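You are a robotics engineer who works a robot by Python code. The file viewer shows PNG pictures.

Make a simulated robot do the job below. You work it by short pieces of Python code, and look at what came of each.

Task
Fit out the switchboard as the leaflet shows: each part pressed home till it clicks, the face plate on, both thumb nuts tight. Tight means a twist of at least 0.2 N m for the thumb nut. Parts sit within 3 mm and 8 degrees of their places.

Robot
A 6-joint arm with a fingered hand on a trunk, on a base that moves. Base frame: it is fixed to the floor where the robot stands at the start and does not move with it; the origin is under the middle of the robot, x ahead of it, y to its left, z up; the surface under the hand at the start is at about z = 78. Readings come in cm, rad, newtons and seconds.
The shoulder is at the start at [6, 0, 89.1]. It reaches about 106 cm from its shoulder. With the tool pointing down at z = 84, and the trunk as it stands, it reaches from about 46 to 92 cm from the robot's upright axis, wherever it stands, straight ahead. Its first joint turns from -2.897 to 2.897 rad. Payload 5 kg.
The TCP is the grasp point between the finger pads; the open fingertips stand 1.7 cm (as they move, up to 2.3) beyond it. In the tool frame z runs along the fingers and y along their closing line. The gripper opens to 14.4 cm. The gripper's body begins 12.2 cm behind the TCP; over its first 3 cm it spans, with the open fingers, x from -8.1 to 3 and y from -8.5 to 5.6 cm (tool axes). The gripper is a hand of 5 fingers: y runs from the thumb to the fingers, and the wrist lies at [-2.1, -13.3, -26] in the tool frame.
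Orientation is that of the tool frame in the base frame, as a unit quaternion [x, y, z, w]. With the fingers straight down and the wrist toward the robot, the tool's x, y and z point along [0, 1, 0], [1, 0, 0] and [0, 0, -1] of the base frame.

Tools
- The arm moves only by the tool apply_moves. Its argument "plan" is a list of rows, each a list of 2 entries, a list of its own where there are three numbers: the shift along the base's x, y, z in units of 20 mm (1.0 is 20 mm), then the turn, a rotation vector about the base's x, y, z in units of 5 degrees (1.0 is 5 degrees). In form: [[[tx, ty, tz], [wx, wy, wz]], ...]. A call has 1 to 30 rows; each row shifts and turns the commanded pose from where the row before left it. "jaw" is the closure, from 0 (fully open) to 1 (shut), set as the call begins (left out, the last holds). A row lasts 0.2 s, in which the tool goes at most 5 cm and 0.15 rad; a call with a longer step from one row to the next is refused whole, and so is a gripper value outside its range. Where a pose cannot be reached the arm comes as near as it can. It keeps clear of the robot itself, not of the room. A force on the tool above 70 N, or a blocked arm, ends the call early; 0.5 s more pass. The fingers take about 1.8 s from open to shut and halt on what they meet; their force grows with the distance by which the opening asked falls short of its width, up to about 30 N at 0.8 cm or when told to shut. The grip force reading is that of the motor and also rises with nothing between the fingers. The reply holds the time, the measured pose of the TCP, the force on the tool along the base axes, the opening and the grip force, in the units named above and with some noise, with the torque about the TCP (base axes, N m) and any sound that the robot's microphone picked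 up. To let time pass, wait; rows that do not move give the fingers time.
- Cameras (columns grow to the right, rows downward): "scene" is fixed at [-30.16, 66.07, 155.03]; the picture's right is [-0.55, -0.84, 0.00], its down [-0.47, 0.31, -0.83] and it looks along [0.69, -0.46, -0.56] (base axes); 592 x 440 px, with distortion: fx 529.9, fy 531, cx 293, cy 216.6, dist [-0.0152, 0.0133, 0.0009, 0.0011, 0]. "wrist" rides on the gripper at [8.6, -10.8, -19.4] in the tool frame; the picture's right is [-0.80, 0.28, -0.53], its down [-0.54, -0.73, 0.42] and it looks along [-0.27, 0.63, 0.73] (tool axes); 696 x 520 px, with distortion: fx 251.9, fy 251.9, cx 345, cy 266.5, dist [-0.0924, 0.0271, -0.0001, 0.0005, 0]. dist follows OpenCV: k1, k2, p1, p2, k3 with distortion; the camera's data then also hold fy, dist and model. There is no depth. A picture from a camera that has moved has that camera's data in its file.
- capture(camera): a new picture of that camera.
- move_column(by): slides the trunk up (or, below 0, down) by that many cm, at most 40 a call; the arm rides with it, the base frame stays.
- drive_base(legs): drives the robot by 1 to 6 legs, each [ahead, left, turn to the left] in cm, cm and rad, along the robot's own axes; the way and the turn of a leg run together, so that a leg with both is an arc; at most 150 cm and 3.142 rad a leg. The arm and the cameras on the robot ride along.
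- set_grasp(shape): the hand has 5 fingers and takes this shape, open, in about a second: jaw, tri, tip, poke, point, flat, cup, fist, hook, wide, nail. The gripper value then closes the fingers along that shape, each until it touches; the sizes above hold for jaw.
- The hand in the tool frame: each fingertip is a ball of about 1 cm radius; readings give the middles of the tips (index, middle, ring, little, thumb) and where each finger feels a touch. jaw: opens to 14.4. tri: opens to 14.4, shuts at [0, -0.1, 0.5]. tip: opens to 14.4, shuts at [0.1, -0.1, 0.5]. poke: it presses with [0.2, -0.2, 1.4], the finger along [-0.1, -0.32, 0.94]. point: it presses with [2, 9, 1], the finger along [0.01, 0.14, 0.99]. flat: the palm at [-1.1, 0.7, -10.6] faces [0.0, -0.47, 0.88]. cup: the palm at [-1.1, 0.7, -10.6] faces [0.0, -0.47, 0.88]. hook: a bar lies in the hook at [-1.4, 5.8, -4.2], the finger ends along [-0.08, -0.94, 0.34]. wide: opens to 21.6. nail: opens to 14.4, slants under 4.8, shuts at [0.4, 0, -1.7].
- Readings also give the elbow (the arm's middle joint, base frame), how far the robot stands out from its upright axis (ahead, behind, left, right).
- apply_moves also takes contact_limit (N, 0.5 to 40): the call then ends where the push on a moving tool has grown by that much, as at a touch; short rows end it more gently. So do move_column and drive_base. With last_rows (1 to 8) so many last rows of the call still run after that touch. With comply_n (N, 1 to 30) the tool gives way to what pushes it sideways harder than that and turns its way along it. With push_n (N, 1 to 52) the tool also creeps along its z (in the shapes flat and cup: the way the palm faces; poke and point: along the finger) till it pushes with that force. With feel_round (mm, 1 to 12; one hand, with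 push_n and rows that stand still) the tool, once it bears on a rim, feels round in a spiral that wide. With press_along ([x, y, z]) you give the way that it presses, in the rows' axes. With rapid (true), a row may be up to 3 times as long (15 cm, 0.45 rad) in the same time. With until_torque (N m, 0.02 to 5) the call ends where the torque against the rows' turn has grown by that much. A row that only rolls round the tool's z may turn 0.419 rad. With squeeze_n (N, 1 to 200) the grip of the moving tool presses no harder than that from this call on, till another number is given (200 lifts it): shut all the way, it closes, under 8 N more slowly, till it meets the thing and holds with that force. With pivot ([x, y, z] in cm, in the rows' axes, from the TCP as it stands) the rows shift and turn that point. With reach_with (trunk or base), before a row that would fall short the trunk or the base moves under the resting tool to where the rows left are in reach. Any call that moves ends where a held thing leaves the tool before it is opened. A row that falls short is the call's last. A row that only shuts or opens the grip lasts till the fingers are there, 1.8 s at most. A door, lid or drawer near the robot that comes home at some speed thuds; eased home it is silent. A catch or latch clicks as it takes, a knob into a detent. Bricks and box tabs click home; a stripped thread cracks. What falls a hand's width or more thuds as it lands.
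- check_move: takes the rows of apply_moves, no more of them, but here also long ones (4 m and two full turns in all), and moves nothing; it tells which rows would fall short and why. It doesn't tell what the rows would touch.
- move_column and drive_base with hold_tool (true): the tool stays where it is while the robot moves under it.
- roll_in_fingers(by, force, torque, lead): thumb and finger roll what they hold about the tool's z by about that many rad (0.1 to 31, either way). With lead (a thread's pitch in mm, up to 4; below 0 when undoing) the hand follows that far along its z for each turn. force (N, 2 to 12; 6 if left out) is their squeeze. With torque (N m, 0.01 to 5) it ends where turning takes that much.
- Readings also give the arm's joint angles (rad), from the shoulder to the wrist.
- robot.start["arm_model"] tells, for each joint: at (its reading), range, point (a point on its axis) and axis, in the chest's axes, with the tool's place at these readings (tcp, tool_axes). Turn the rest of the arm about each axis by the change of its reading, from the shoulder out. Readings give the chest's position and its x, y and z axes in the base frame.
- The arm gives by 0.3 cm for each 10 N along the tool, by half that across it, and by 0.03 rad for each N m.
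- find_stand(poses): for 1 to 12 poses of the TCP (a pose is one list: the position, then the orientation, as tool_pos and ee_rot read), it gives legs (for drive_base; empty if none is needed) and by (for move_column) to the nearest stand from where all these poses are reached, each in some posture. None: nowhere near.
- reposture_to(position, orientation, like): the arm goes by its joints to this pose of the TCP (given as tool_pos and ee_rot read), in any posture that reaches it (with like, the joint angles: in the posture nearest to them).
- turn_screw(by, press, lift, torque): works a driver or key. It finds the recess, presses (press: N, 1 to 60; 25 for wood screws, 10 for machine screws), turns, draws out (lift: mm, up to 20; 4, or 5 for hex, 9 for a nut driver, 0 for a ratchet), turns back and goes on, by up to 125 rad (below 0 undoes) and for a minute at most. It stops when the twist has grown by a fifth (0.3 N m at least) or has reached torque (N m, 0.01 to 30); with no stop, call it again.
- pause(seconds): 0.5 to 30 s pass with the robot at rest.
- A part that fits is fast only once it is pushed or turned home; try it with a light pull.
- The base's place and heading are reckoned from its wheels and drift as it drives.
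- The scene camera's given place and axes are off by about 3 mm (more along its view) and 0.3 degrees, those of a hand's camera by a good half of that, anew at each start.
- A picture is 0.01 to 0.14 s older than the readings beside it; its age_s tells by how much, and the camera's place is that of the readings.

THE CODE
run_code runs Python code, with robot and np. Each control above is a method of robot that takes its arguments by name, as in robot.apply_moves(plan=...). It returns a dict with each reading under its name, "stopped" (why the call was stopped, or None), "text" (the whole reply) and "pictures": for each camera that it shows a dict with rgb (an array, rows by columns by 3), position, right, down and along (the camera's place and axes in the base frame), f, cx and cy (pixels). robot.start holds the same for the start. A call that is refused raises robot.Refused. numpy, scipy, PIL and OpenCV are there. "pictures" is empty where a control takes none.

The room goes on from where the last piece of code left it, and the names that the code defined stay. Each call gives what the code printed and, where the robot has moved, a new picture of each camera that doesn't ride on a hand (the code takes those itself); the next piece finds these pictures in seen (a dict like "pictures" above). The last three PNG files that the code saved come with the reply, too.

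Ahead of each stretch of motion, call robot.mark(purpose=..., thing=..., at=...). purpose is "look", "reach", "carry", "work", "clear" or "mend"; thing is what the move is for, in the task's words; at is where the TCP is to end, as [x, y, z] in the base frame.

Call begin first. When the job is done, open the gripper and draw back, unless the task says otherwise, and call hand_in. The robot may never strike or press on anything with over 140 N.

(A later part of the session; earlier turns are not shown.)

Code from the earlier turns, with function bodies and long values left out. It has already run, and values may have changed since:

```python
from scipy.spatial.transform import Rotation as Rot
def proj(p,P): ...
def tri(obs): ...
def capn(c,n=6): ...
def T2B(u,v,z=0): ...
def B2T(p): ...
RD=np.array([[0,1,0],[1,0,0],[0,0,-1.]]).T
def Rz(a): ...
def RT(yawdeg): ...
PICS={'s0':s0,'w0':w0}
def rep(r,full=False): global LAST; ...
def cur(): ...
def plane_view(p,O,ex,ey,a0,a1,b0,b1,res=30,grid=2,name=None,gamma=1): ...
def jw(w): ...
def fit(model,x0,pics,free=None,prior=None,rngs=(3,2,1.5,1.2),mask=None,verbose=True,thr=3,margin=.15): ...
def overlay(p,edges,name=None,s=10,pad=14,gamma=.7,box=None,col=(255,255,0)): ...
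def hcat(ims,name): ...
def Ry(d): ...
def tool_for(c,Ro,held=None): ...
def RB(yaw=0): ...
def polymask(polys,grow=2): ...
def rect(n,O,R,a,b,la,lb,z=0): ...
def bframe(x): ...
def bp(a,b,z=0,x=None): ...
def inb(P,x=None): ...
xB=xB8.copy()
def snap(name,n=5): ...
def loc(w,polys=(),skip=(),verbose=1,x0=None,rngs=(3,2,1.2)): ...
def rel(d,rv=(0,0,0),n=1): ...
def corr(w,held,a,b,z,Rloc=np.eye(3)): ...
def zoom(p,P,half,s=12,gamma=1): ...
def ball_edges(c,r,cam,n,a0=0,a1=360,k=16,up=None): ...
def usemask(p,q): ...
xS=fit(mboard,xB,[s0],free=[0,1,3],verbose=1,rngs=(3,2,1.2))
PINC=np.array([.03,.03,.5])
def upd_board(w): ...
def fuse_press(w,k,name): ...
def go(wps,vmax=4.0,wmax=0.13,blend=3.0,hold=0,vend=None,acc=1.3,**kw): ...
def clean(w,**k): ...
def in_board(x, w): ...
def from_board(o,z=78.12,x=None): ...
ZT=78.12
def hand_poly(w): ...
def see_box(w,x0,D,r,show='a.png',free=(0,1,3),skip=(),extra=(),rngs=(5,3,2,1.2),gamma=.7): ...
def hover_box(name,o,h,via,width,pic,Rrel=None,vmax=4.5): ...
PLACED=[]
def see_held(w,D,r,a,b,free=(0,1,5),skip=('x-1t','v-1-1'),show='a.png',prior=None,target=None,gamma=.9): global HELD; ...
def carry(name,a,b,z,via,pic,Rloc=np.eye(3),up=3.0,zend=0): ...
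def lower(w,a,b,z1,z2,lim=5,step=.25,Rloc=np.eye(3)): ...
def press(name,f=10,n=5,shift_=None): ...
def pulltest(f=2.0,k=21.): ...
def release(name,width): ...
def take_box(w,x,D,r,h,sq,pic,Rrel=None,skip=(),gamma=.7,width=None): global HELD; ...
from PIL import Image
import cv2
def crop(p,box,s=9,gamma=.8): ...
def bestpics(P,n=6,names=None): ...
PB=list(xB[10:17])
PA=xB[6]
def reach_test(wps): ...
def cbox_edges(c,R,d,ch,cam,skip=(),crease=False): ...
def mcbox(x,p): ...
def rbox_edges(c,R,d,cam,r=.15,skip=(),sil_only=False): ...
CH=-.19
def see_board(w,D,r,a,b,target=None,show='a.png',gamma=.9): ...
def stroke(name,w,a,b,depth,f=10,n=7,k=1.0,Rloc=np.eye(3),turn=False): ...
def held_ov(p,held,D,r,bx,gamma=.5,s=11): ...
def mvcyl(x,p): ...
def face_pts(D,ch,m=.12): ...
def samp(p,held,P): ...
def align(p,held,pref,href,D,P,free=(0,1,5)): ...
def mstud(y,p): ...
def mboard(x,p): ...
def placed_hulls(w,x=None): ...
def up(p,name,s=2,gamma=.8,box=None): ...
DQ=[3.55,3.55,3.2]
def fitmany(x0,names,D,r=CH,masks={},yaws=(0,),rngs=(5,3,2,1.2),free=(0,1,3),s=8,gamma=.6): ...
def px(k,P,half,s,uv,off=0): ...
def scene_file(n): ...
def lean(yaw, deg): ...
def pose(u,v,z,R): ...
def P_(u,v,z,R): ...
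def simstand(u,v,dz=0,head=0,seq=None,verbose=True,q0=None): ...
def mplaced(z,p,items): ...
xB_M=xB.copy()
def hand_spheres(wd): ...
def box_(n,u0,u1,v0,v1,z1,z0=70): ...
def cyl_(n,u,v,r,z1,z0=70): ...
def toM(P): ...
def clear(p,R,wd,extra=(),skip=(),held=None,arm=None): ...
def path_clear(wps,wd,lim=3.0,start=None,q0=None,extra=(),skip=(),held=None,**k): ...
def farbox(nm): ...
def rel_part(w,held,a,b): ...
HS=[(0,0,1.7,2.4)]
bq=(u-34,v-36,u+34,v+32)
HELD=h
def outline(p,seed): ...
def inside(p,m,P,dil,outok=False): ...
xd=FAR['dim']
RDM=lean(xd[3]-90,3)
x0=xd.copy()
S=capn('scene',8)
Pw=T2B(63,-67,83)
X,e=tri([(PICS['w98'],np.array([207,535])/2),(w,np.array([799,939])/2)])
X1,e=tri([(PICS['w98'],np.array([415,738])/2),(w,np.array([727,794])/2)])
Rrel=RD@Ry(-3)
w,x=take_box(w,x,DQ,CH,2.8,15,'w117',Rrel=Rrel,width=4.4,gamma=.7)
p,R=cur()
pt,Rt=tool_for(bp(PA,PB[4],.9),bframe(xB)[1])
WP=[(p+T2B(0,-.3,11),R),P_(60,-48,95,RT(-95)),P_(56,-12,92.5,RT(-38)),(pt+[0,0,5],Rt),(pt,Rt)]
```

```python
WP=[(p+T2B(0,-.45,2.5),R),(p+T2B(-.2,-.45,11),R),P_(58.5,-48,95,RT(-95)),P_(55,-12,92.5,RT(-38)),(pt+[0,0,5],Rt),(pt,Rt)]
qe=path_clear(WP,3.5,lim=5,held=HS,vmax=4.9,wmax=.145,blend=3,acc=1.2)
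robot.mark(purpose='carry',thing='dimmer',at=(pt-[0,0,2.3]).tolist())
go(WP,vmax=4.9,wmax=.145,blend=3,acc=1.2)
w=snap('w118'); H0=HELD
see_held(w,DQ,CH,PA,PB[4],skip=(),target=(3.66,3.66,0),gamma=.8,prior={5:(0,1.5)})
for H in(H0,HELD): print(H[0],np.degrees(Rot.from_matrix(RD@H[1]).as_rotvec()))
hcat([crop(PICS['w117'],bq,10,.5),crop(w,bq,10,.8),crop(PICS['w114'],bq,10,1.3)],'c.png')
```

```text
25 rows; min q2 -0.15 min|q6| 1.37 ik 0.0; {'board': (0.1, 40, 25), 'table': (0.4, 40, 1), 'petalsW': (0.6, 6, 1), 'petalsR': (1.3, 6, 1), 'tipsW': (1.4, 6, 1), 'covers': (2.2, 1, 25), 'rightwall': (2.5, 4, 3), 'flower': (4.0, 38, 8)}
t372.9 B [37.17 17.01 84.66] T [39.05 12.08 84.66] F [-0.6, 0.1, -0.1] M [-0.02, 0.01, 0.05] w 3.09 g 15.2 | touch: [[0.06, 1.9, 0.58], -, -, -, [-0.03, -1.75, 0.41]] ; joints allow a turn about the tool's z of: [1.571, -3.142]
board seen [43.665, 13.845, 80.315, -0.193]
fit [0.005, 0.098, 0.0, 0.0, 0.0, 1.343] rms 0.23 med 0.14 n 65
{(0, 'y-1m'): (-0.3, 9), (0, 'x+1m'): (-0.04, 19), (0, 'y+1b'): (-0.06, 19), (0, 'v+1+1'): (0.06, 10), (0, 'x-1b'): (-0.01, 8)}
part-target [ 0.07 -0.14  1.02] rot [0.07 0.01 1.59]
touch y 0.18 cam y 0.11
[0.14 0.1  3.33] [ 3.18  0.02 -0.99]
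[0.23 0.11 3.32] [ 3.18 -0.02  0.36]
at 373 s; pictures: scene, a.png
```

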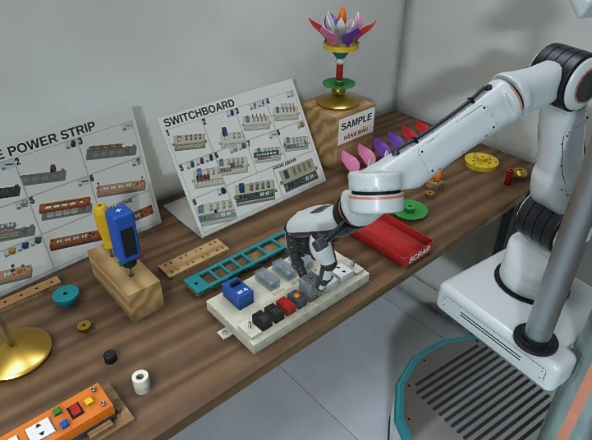

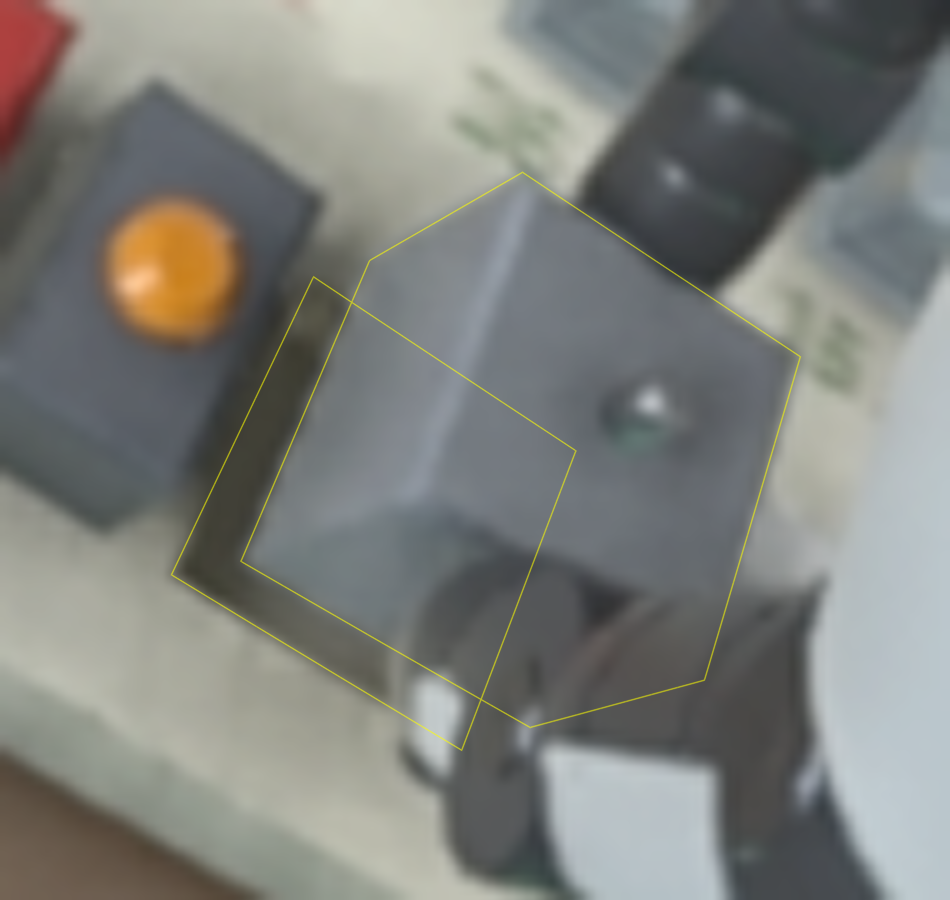

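```python
d,rv=corr(w,HELD,PA,PB[4]-.02,.22); print(d,rv)
rep(robot.apply_moves(plan=rel(d*[1,1,.5],rv,1)+rel(d*[0,0,.5],n=1),contact_limit=4))
w=snap('w119')
dd,rr=see_board(w,DQ,CH,PA,PB[4],target=(3.66,3.66,0),gamma=.8,show='b.png')
if np.abs(dd[:2]).max()<.13 and abs(rr[2])<.8:
    stroke('dimmer',w,PA-.01,PB[4]-.025,1.65)
    w=snap('w120')
    dd,rr=see_board(w,DQ,CH,PA,PB[4],target=(3.66,3.66,0),gamma=.8)
```

```text
[-0.08  0.12 -0.8 ] [-0.07 -0.01 -1.59]
t373.8 B [37.14 17.13 83.86] T [39.04 12.2  83.86] F [-0.1, 0.3, -0.4] M [0.0, -0.02, 0.01] w 3.09 g 15.5 | touch: [[0.12, 1.89, 0.6], -, -, -, [-0.02, -1.68, 0.4]] ; joints allow a turn about the tool's z of: [1.571, -1.047]
board seen [43.7, 13.957, 80.368, 0.012]
part-target [-0.03  0.01  0.19] rot [-0.1  -0.04 -0.28]
touch y 0.21
t375.6 B [37.14 17.24 82.4 ] T [39.05 12.31 82.4 ] F [-1.9, -1.4, 9.9] M [0.01, 0.05, -0.03] w 3.13 g 14.8 | mean force: [-1.28, -0.51, 4.25] ; touch: [[0.15, 1.77, 0.49], -, -, -, [-0.01, -1.84, 0.36]] ; joints allow a turn about the tool's z of: [1.745, -1.047] ; heard: snap
board seen [43.673, 13.85, 80.367, -0.077]
part-target [-0.02  0.07 -1.35] rot [ 0.18 -0.07 -0.22]
touch y 0.07
at 376 s; pictures: scene, b.png, a.png
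```

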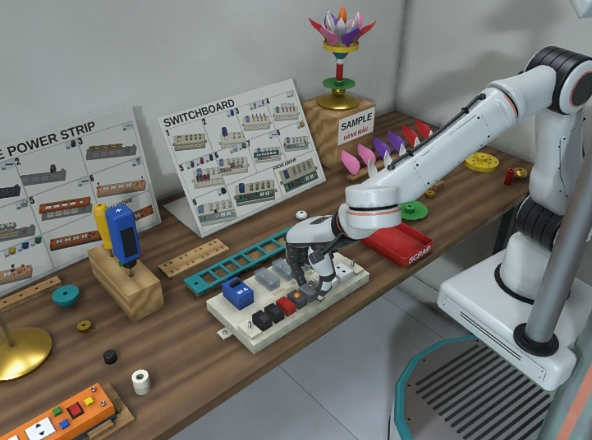

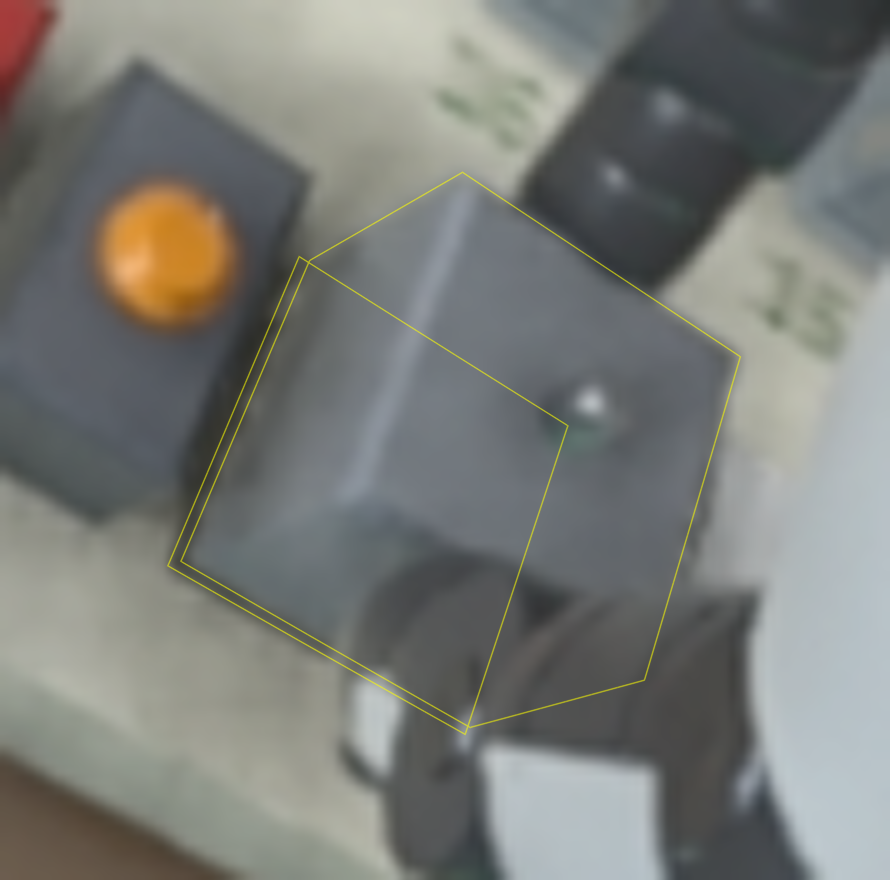

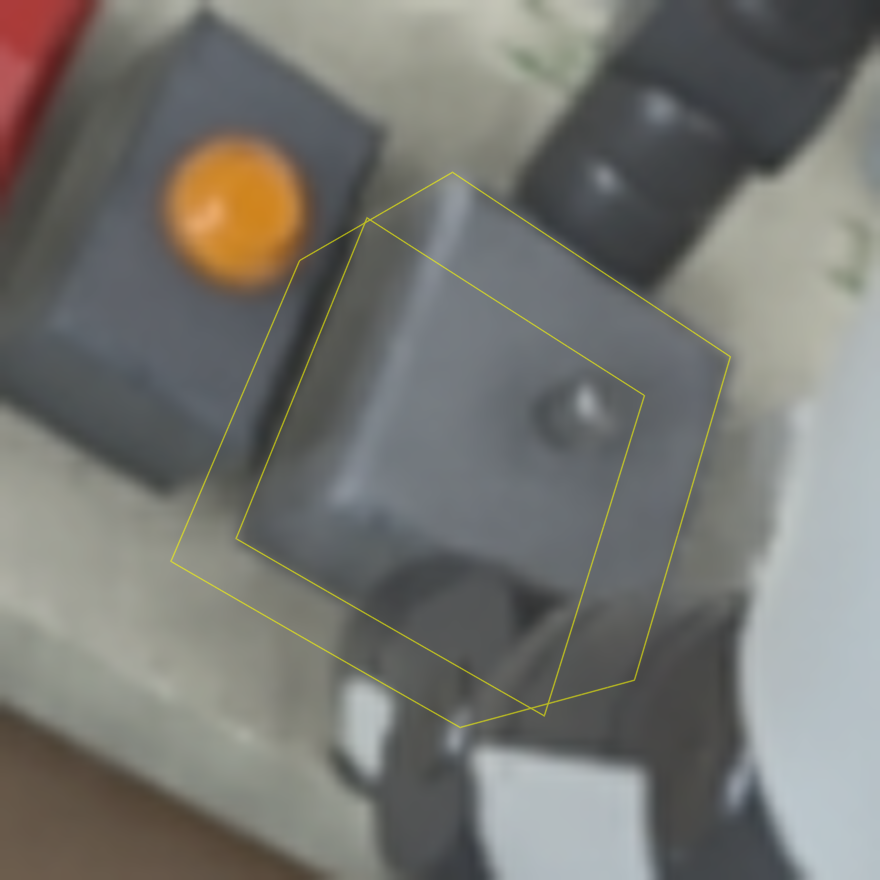

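```python
PLACED.append((PA,PB[4],[3.55,3.55,2.0]))
for k in['w97','w108','w96','w54','w72','w76','w67','w118','w113','w103','w86']:
    p=PICS[k]; print(k,inb(p['position'],p['xB']).round(1),end='; ')
ims=[]
for k in['w97','w108','w96','w113','w86']:
    p=PICS[k]; O,R=bframe(p['xB'])
    ims.append(plane_view(p,O+R@[0,0,-.2],-R[:,1],-R[:,0],-19,19,-19.5,-9.5,res=36,grid=2,gamma=.8))
Image.fromarray(np.vstack(ims[:3])).save('a.png'); Image.fromarray(np.vstack(ims[3:])).save('b.png')
S=capn('scene',8); Image.fromarray(zoom(S,bp(14,0,0),(75,50),8,.8)[0]).save('c.png')
```

```text
w97 [ -0.5 -13.1  30.8]; w108 [ -3.7 -17.   25.5]; w96 [-11.9  18.4  31.1]; w54 [-6.6 -2.8 21.8]; w72 [-7.   6.7 23.2]; w76 [-6.8  1.6 23.2]; w67 [ -4.3 -22.4  23.4]; w118 [-15.5   7.6  23.3]; w113 [-15.3  -1.5  23.6]; w103 [-15.3  11.2  23.9]; w86 [-15.   16.8  23.2];
at 376 s; pictures: a.png, b.png, c.png
```

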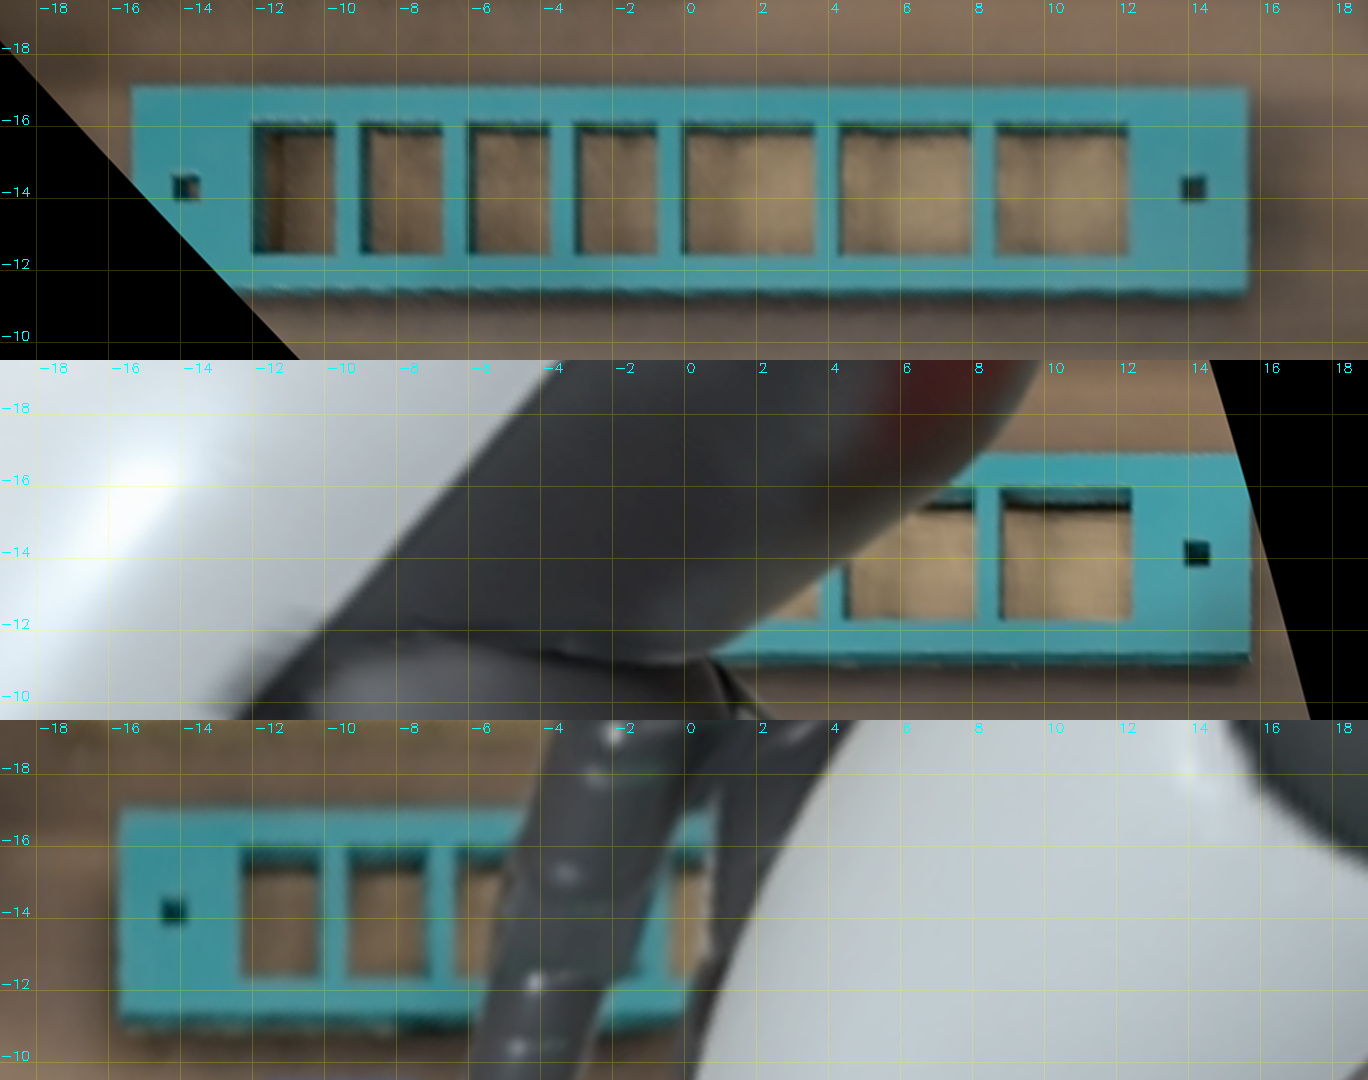

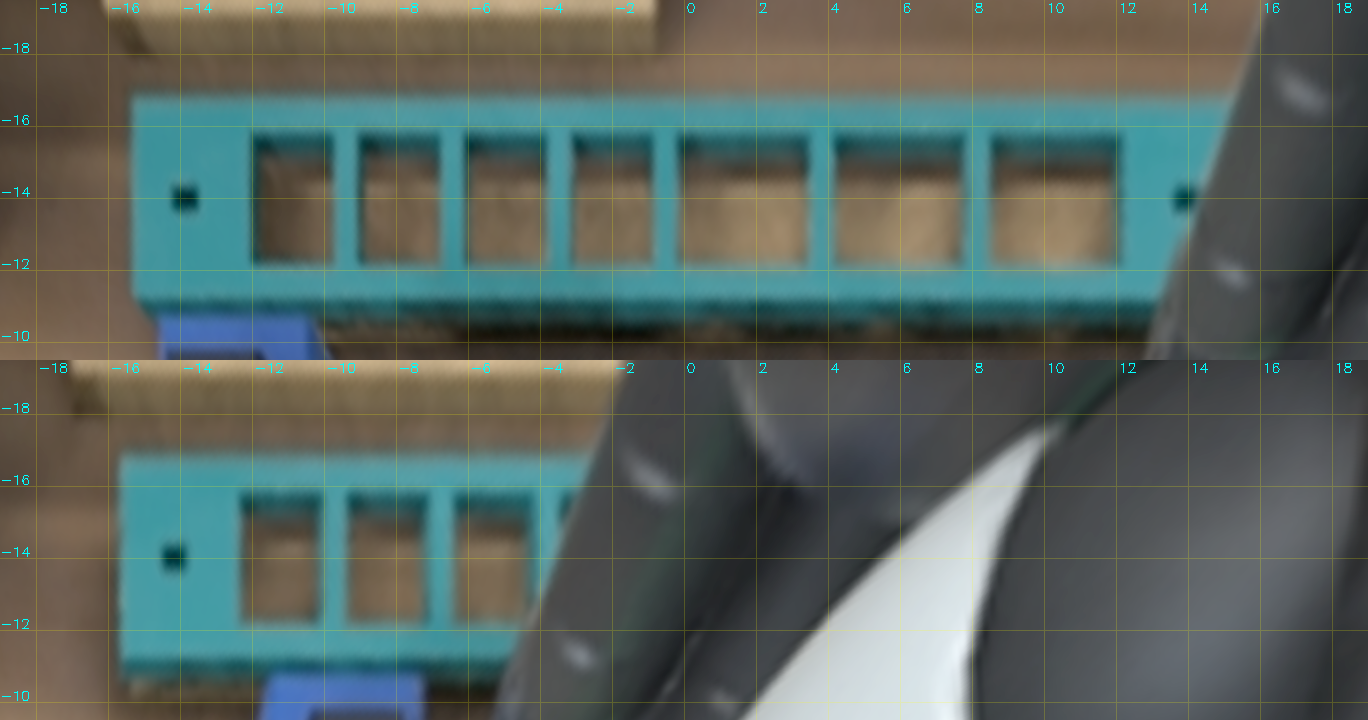

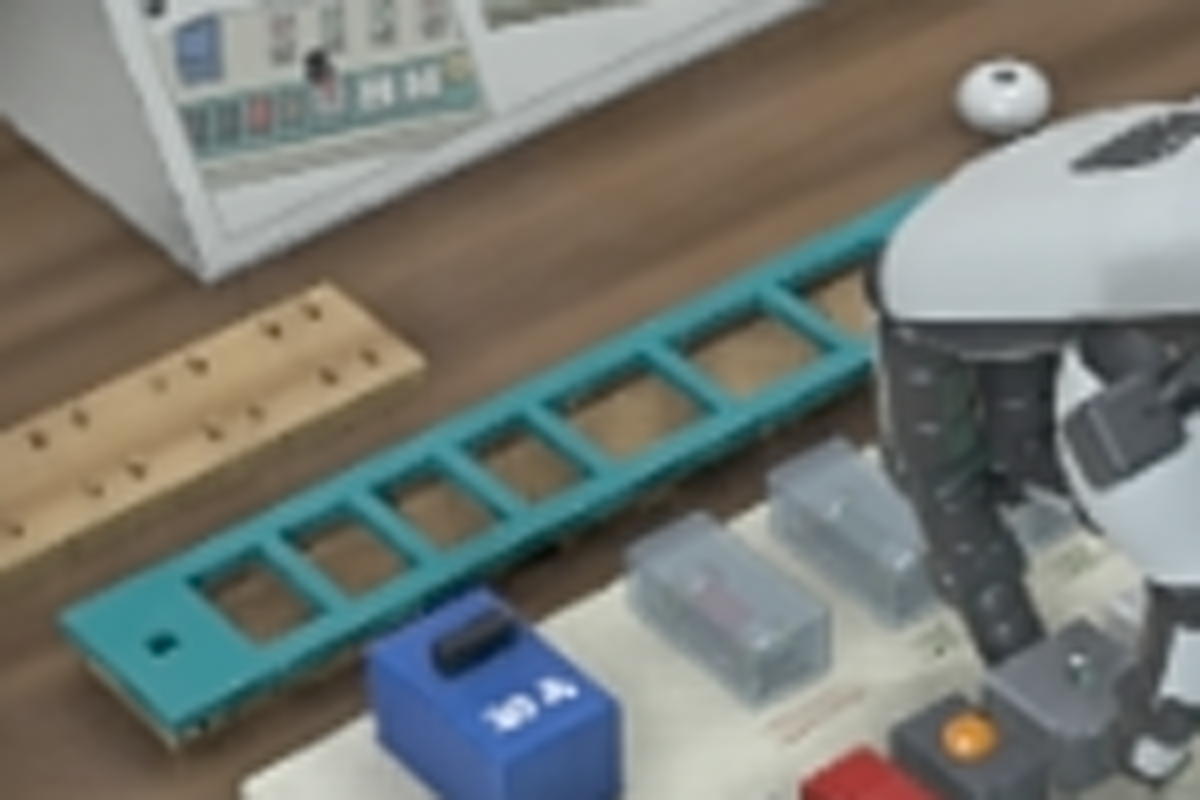

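```python
def plate_edges(O,R,y,cam=None,thick=True):
    # O: middle of the top face; y: W,L,win_a,win_b1,win_b2,hole_b,hole,thickness
    E=rect('P',O,R,0,0,y[0],y[1])
    for i in range(7): E+=rect('w%d'%i,O,R,0,PB[i],y[2],y[3] if i<4 else y[4])
    for s in(1,-1): E+=rect('h%+d'%s,O,R,0,s*y[5],y[6],y[6])
    if cam is not None:
        cl=R.T@(cam-O); lo=rect('Pb',O,R,0,0,y[0],y[1],-y[7]); vis=dict(N=cl[0]<-y[0]/2-2,F=cl[0]>y[0]/2+2,R=cl[1]<-y[1]/2-2,L=cl[1]>y[1]/2+2)
        E+=[e for e in lo if vis[e[0][-1]]]
    return E
def mplate(x,p):
    O,R=bframe(p['xB']); return plate_edges(O+R@x[:3],R@Rz(np.radians(x[3])),x[4:],p['position'])
qs=[]
for k in['w97','w108','w96','w54','w72','w76','w118','w113','w103','w86','w55','w49']:
    q=clean(PICS[k]); P,R_=q['tool']
    idx=cv2.convexHull(np.vstack([proj(q,[e[1] for e in ball_edges(P+R_@np.array(c),r,q['position'],'b',k=12,up=-q['down'])]) for c,r in((q['tips'][0],1.4),([1,5,-4],1.8),([1.5,4.6,-9.5],1.9),([-3,3,-4],1.8))]).astype(np.float32))[:,0]
    q['mask']=polymask(hand_poly(q)+[idx]+placed_hulls(q,q['xB'])[:5],2); qs.append(q)
xP=fit(mplate,[14.35,.05,-.6,0,5.7,31.4,3.7,2.3,3.7,14.16,.72,.4],qs,mask=usemask,rngs=(4,3,2,1.2),verbose=1)
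Image.fromarray(overlay(qs[0],mplate(xP,qs[0]),s=4,pad=8,gamma=.8)).save('a.png')
Image.fromarray(overlay(qs[7],mplate(xP,qs[7]),s=5,pad=8,gamma=.8)).save('b.png')
```

```text
fit [14.454, 0.036, -0.586, -0.111, 5.67, 31.215, 3.741, 2.347, 3.761, 14.097, 0.709, -0.006] rms 0.20 med 0.08 n 6004
at 376 s; pictures: a.png, b.png
```

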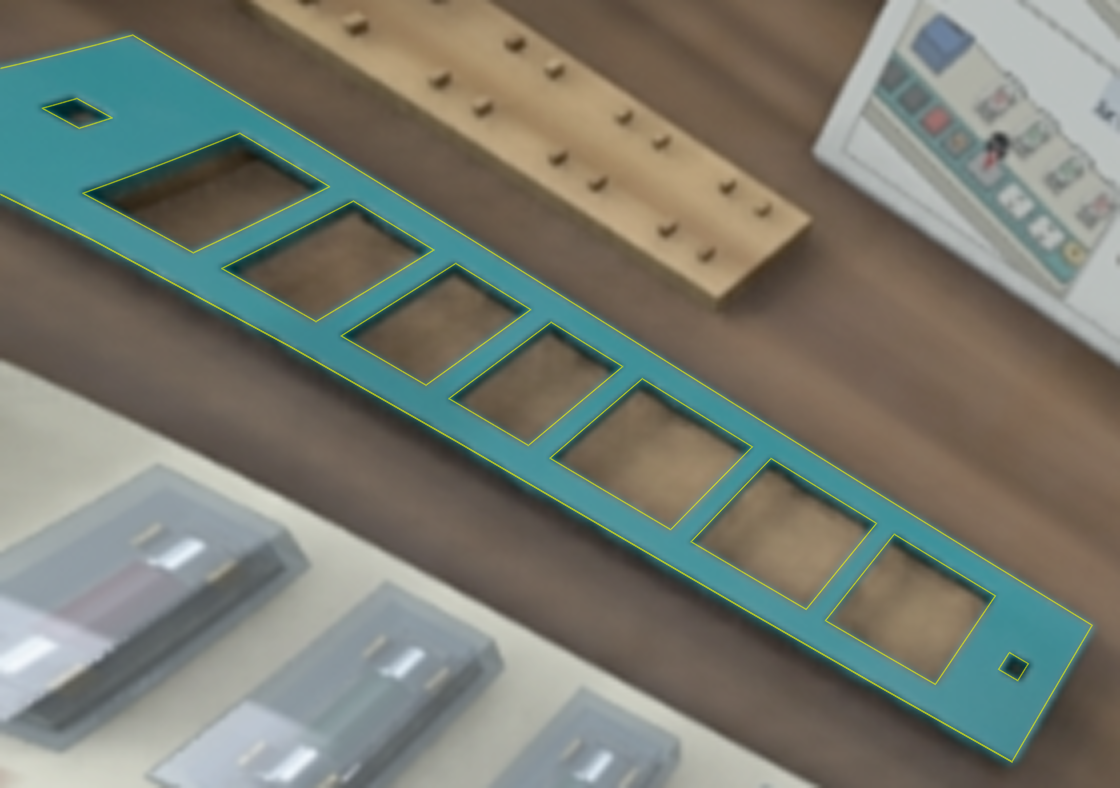

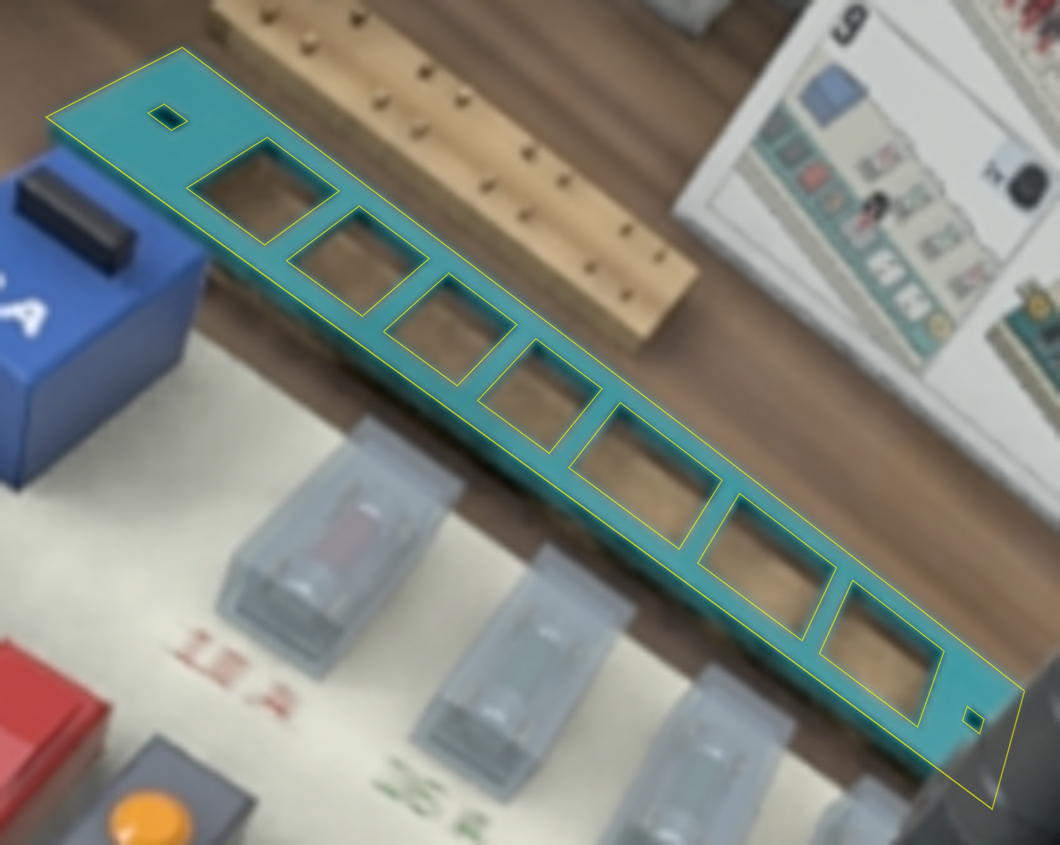

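```python
ims=[]
for k in['w113','w115','w120','w105','w90','w95']:
    p=PICS[k]; O,R=bframe(p['xB'])
    ims.append(plane_view(p,O+R@[xP[0]-xP[4]/2,0,0],-R[:,1],-R[:,2],-17,17,0,3.2,res=50,grid=0,gamma=.55))
    for z in(.586,1.086,1.586,2.22): cv2.line(ims[-1],(0,int(z*50)),(25,int(z*50)),(255,255,0),1); cv2.line(ims[-1],(840,int(z*50)),(860,int(z*50)),(255,255,0),1)
O,R=bframe(xS); ims.append(plane_view(S,O+R@[xP[0]-xP[4]/2,0,0],-R[:,1],-R[:,2],-17,17,0,3.2,res=50,grid=0,gamma=.55))
Image.fromarray(np.vstack(ims)).save('a.png')
ims=[]
for k in['w79','w80','w6','w29']:
    p=PICS[k]; O,R=bframe(xB_M); print(k,inb(p['position'],xB_M).round(1))
    ims.append(plane_view(p,O+R@[0,0,-.586],-R[:,1],-R[:,0],-19,19,-19,-10,res=36,grid=2,gamma=.6))
Image.fromarray(np.vstack(ims)).save('b.png')
```

```text
w79 [16.5  5.3 23.5]
w80 [16.5  4.8 20.6]
w6 [ 0.2 -1.9 31.3]
w29 [12.6 19.5 19.6]
at 376 s; pictures: a.png, b.png
```

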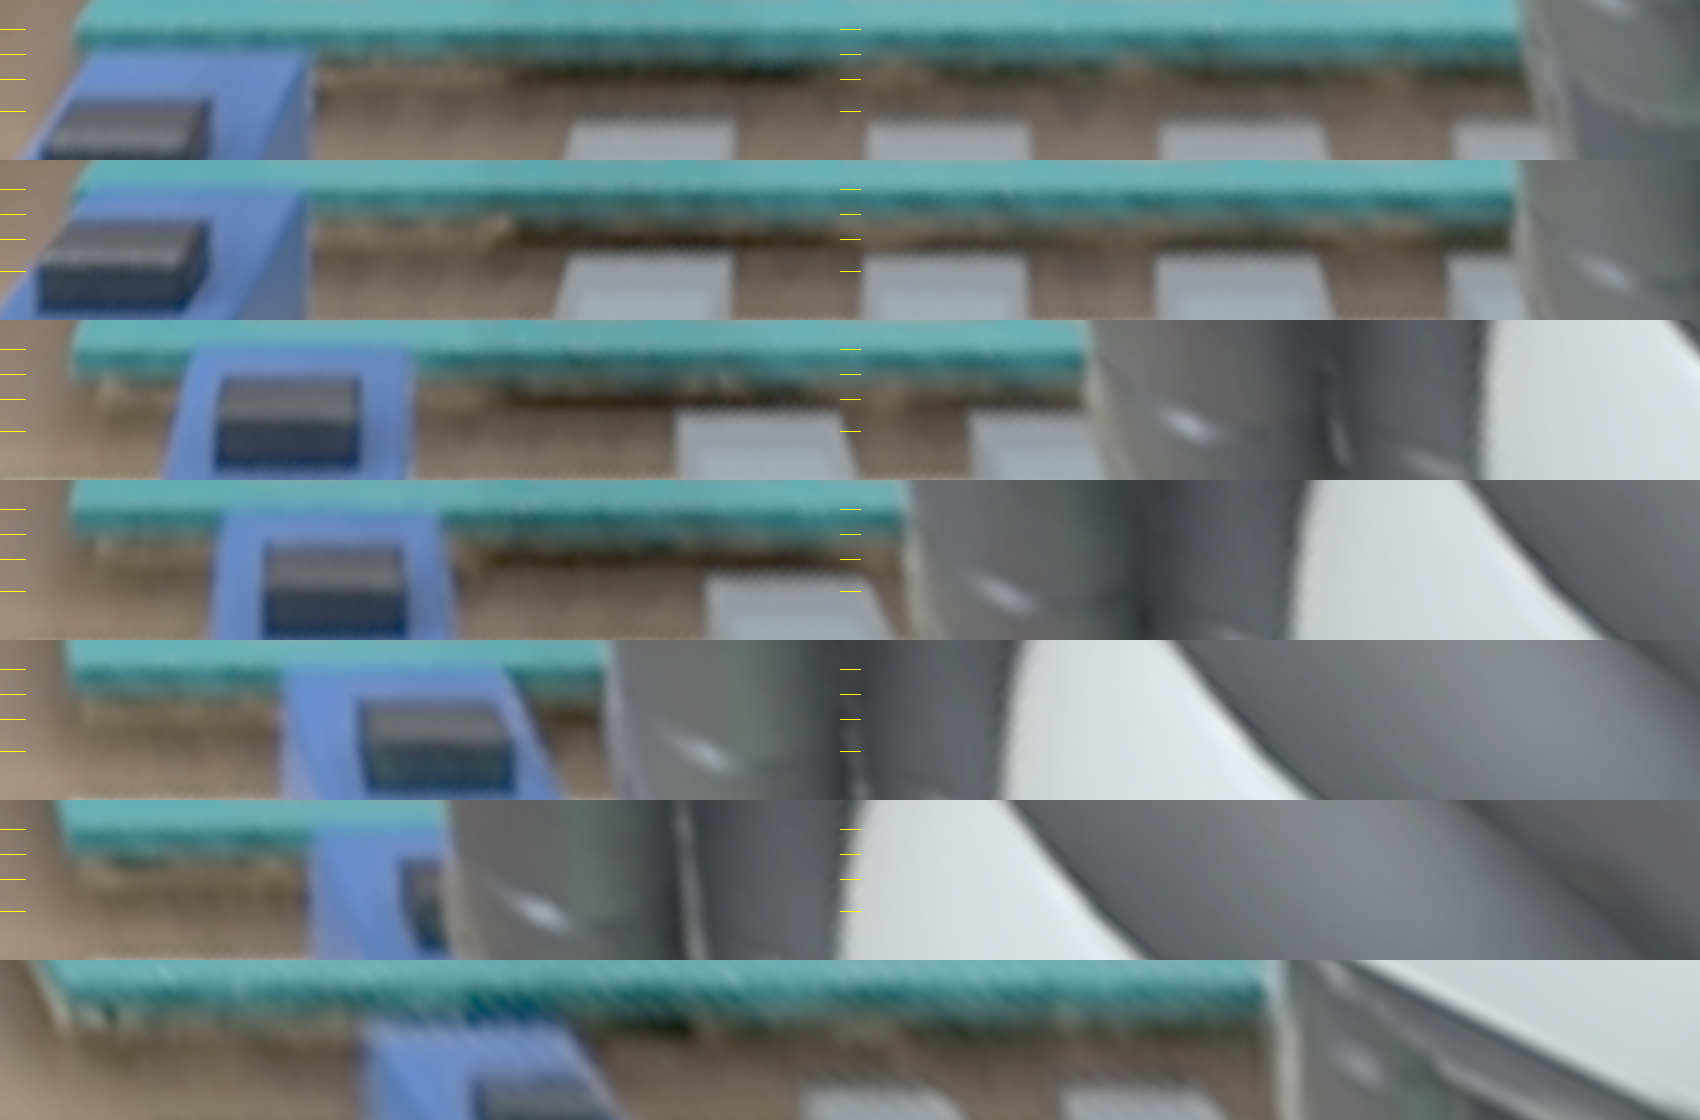

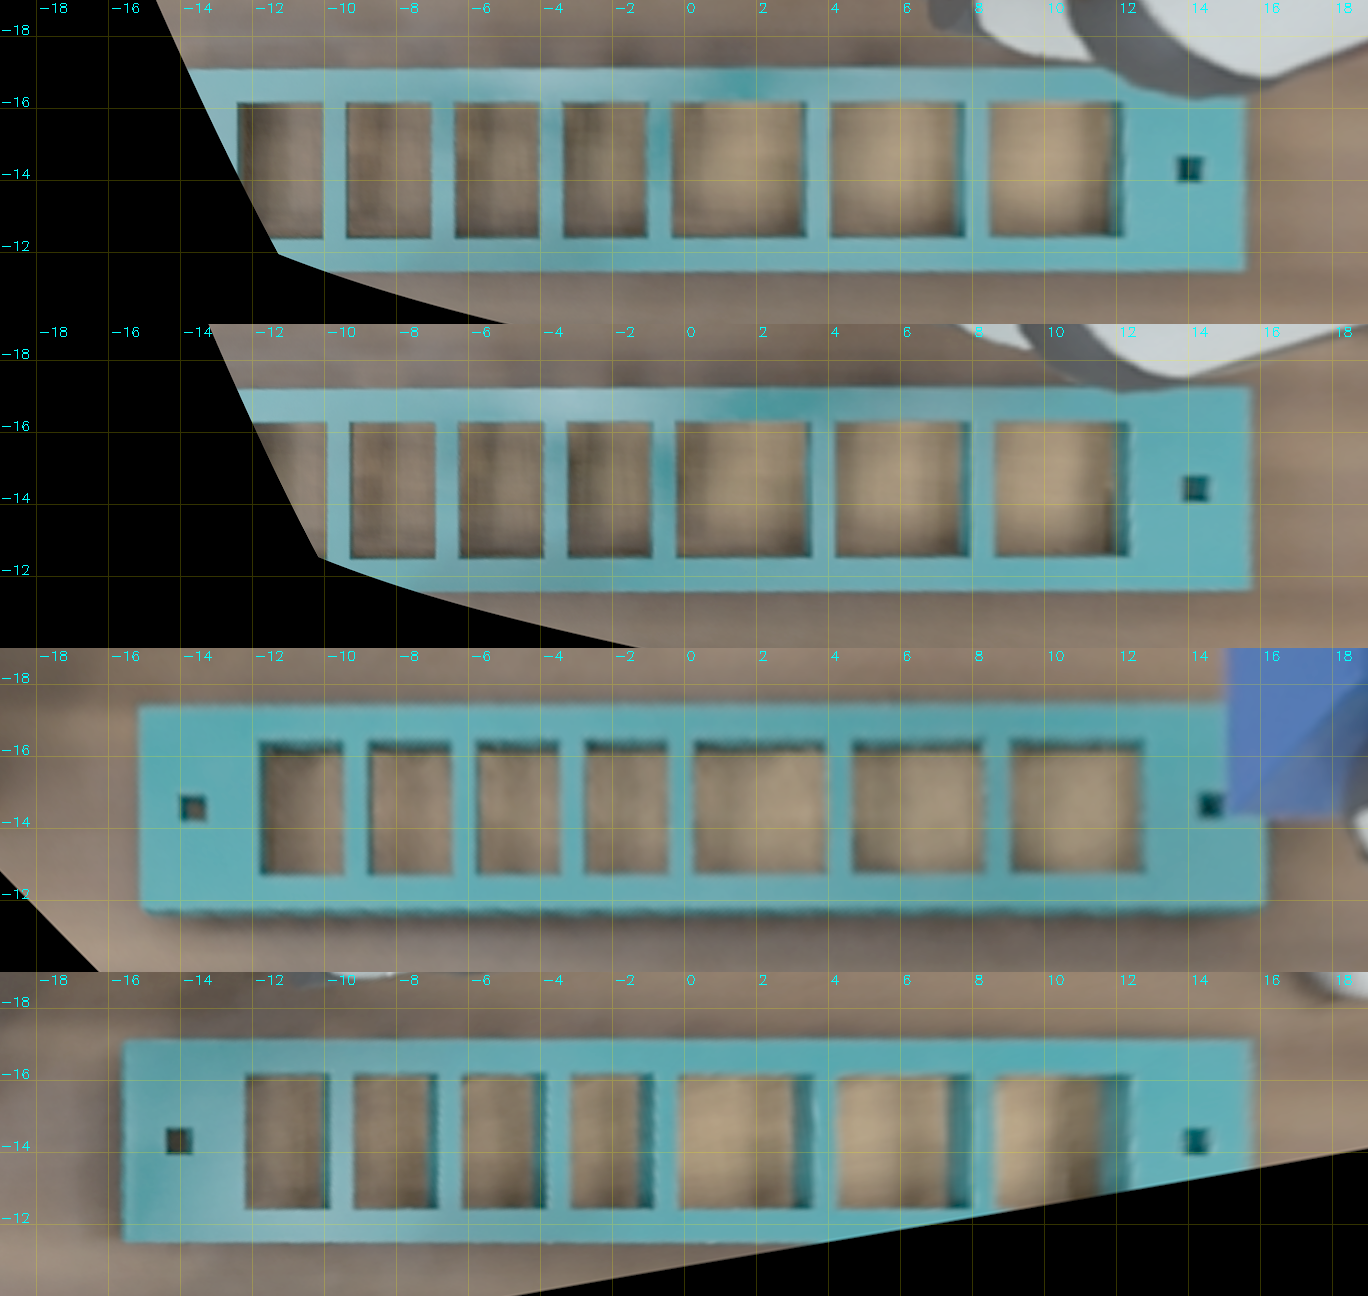

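```python
xP[11]=.5
print(xB.round(3))
p=PICS['w97']
O,R=bframe(p['xB'])
i1=plane_view(p,O+R@[0,0,-1.1],-R[:,1],-R[:,0],-8,8,-26,-7,res=40,grid=1,gamma=.8)
p=PICS['w80']; O,R=bframe(xB_M)
i2=plane_view(p,O+R@[0,0,-1.1],-R[:,1],-R[:,0],-8,8,-26,-7,res=40,grid=1,gamma=.8)
hcat([i1,i2],'a.png')
up(PICS['w119'],'b.png',gamma=.9)
```

```text
[ 43.67  13.89  80.36  -0.08  15.89  31.8   -4.51   3.66   2.26   3.66  11.07   8.06   5.05   2.05  -1.66  -6.07 -10.48   4.13  10.49   5.85   3.69]
at 376 s; pictures: a.png, b.png
```

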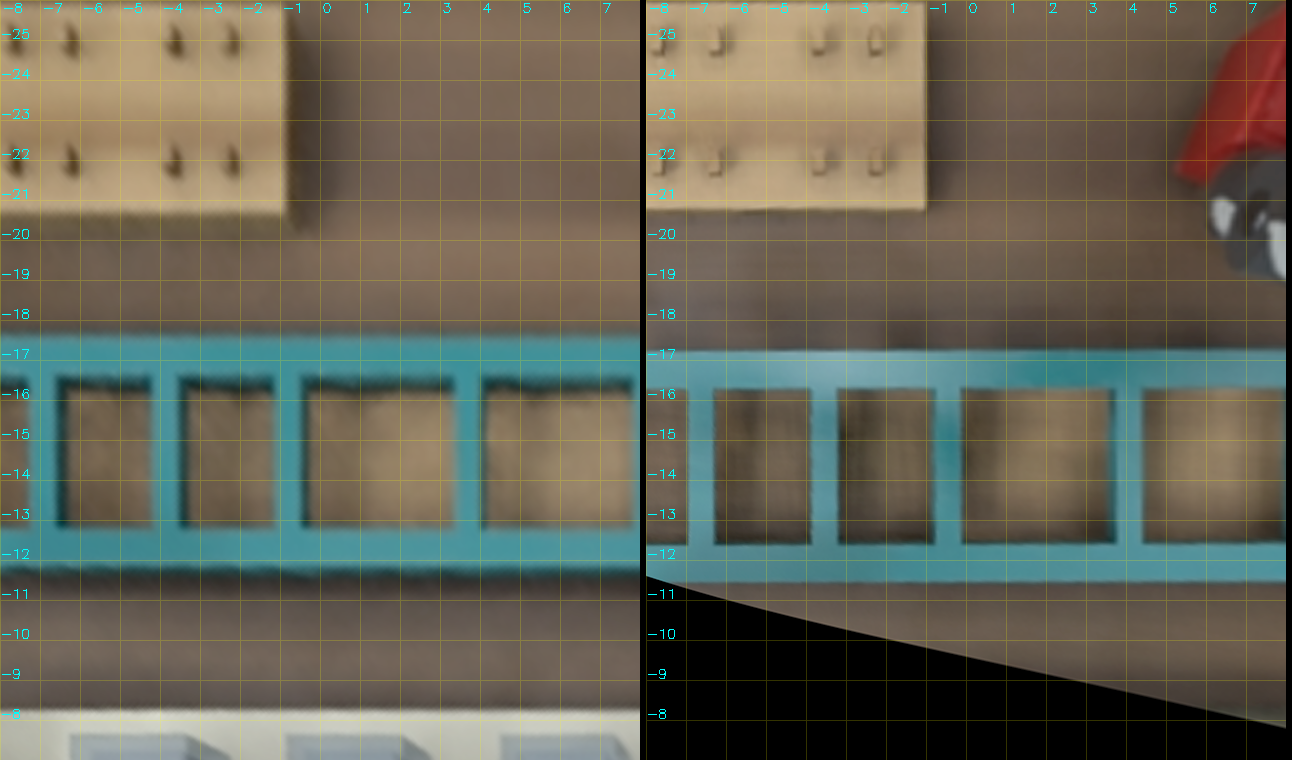

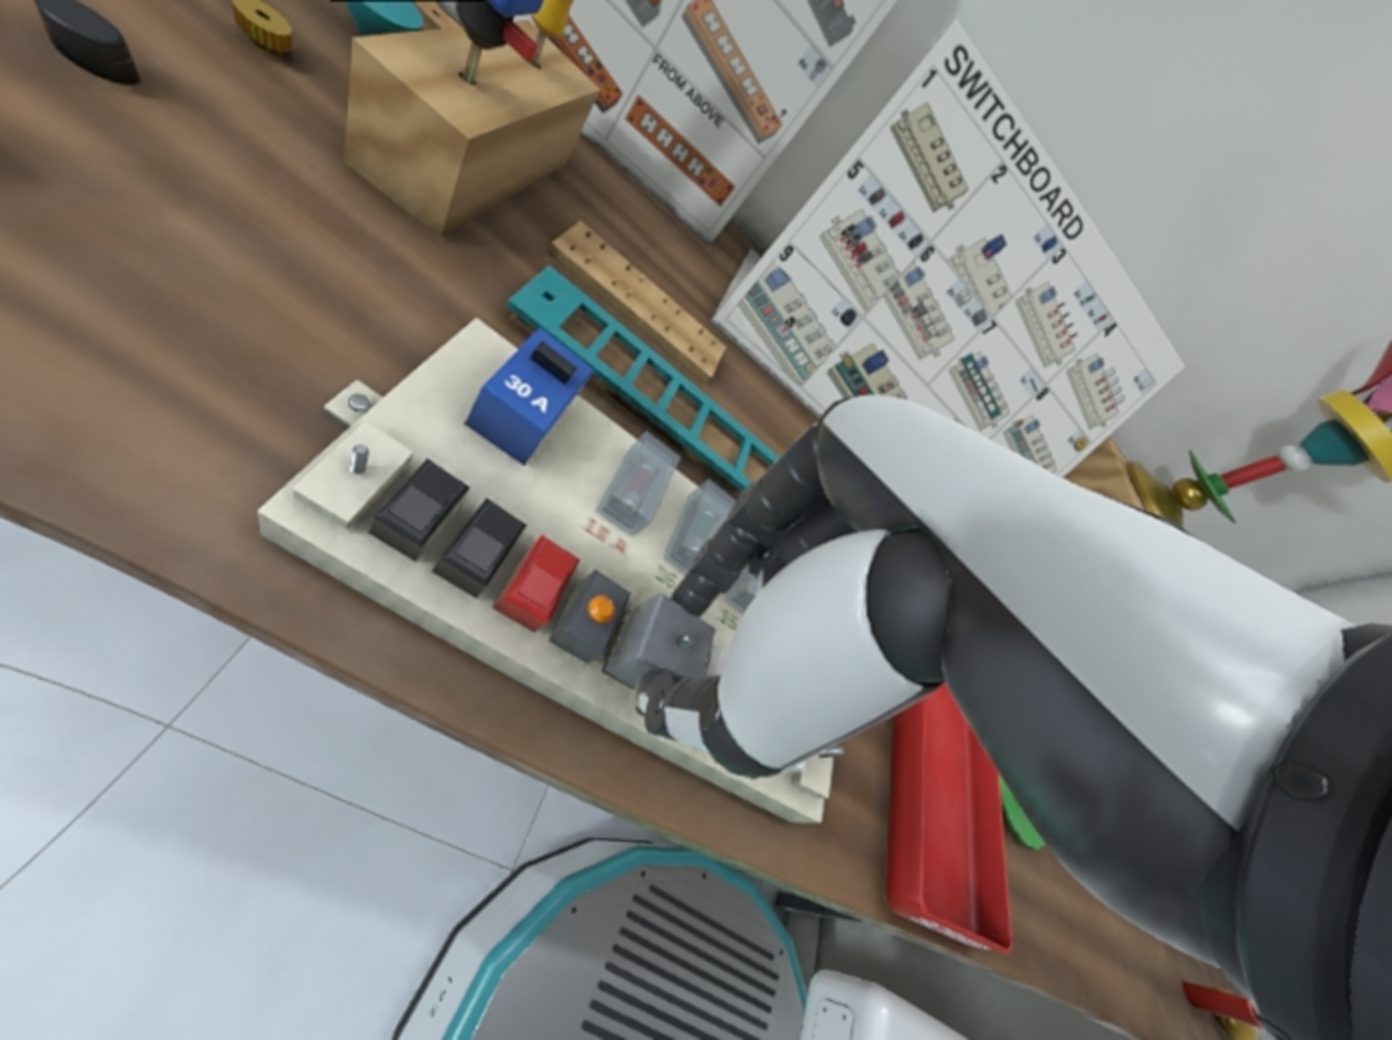

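```python
release('dimmer',4.5)
p,R=cur(); BG=.53
Rt=RB(xB[3]+xP[3])@RD; pg=bp(xP[0],xP[1]+BG,xP[2]+.33)-Rt@[.03,.06,0]
robot.mark(purpose='reach',thing='face plate',at=pg.tolist())
go([(p+[0,0,4.5],R),(pg+[0,0,6.5],Rt),(pg+[0,0,2.4],Rt)],vmax=4,blend=3,jaw=jw(5.95),vend=1.0)
w=snap('w121')
def index_poly(q):
    P,R_=q['tool']
    return cv2.convexHull(np.vstack([proj(q,[e[1] for e in ball_edges(P+R_@np.array(c),r,q['position'],'b',k=12,up=-q['down'])]) for c,r in((q['tips'][0]+[0,0,.3],1.3),([1,5,-4],1.8),([1.5,4.6,-9.5],1.9),([-3,3,-4],1.8))]).astype(np.float32))[:,0]
loc(w,placed_hulls(w)+hand_poly(w)+[index_poly(w)]); upd_board(w)
q=clean(w); q['mask']=polymask(hand_poly(w)+[index_poly(w)],2)
def mplateT(x,p): return plate_edges(T2B(*x[:3]),RB(x[3]),xP[4:])
x0=np.r_[B2T(bp(*xP[:3],w['xB'])),w['xB'][3]+xP[3]]
xp=fit(mplateT,x0,[q],mask=usemask,rngs=(3,2,1.2),verbose=1); print(x0, inb(T2B(*xp[:3]),w['xB']))
overlay(w,mplateT(xp,q),'a.png',s=3,pad=20,gamma=.8); print(w['tips'],B2T(w['tool'][0]))
```

```text
t376.7 B [37.15 17.26 82.48] T [39.06 12.33 82.48] F [-0.3, 0.0, 0.0] M [-0.02, 0.01, 0.01] w 4.32 g 0.0 | mean force: [0.04, 0.04, 0.35] ; joints allow a turn about the tool's z of: [1.571, -1.047]
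t379.7 B [55.77 21.51 82.43] T [58.08 14.15 82.43] F [-0.1, 0.8, 1.2] M [0.0, 0.0, 0.01] w 5.79 g 0.1 | joints allow a turn about the tool's z of: [1.222, -2.618]
board seen [42.42, 19.713, 85.407, -0.086]
fit [56.697, 19.788, 85.169, -1.001] rms 0.58 med 0.43 n 244
[56.87 19.73 84.82 -0.2 ] [14.28  0.1  -0.24]
[[ 0.06  3.98  0.59]
 [-1.28 -0.51 -6.71]
 [-3.51 -0.94 -7.9 ]
 [-5.2  -1.24 -8.84]
 [-0.03 -4.12  0.33]] [57.89 14.26 82.37]
at 380 s; pictures: scene, a.png
```

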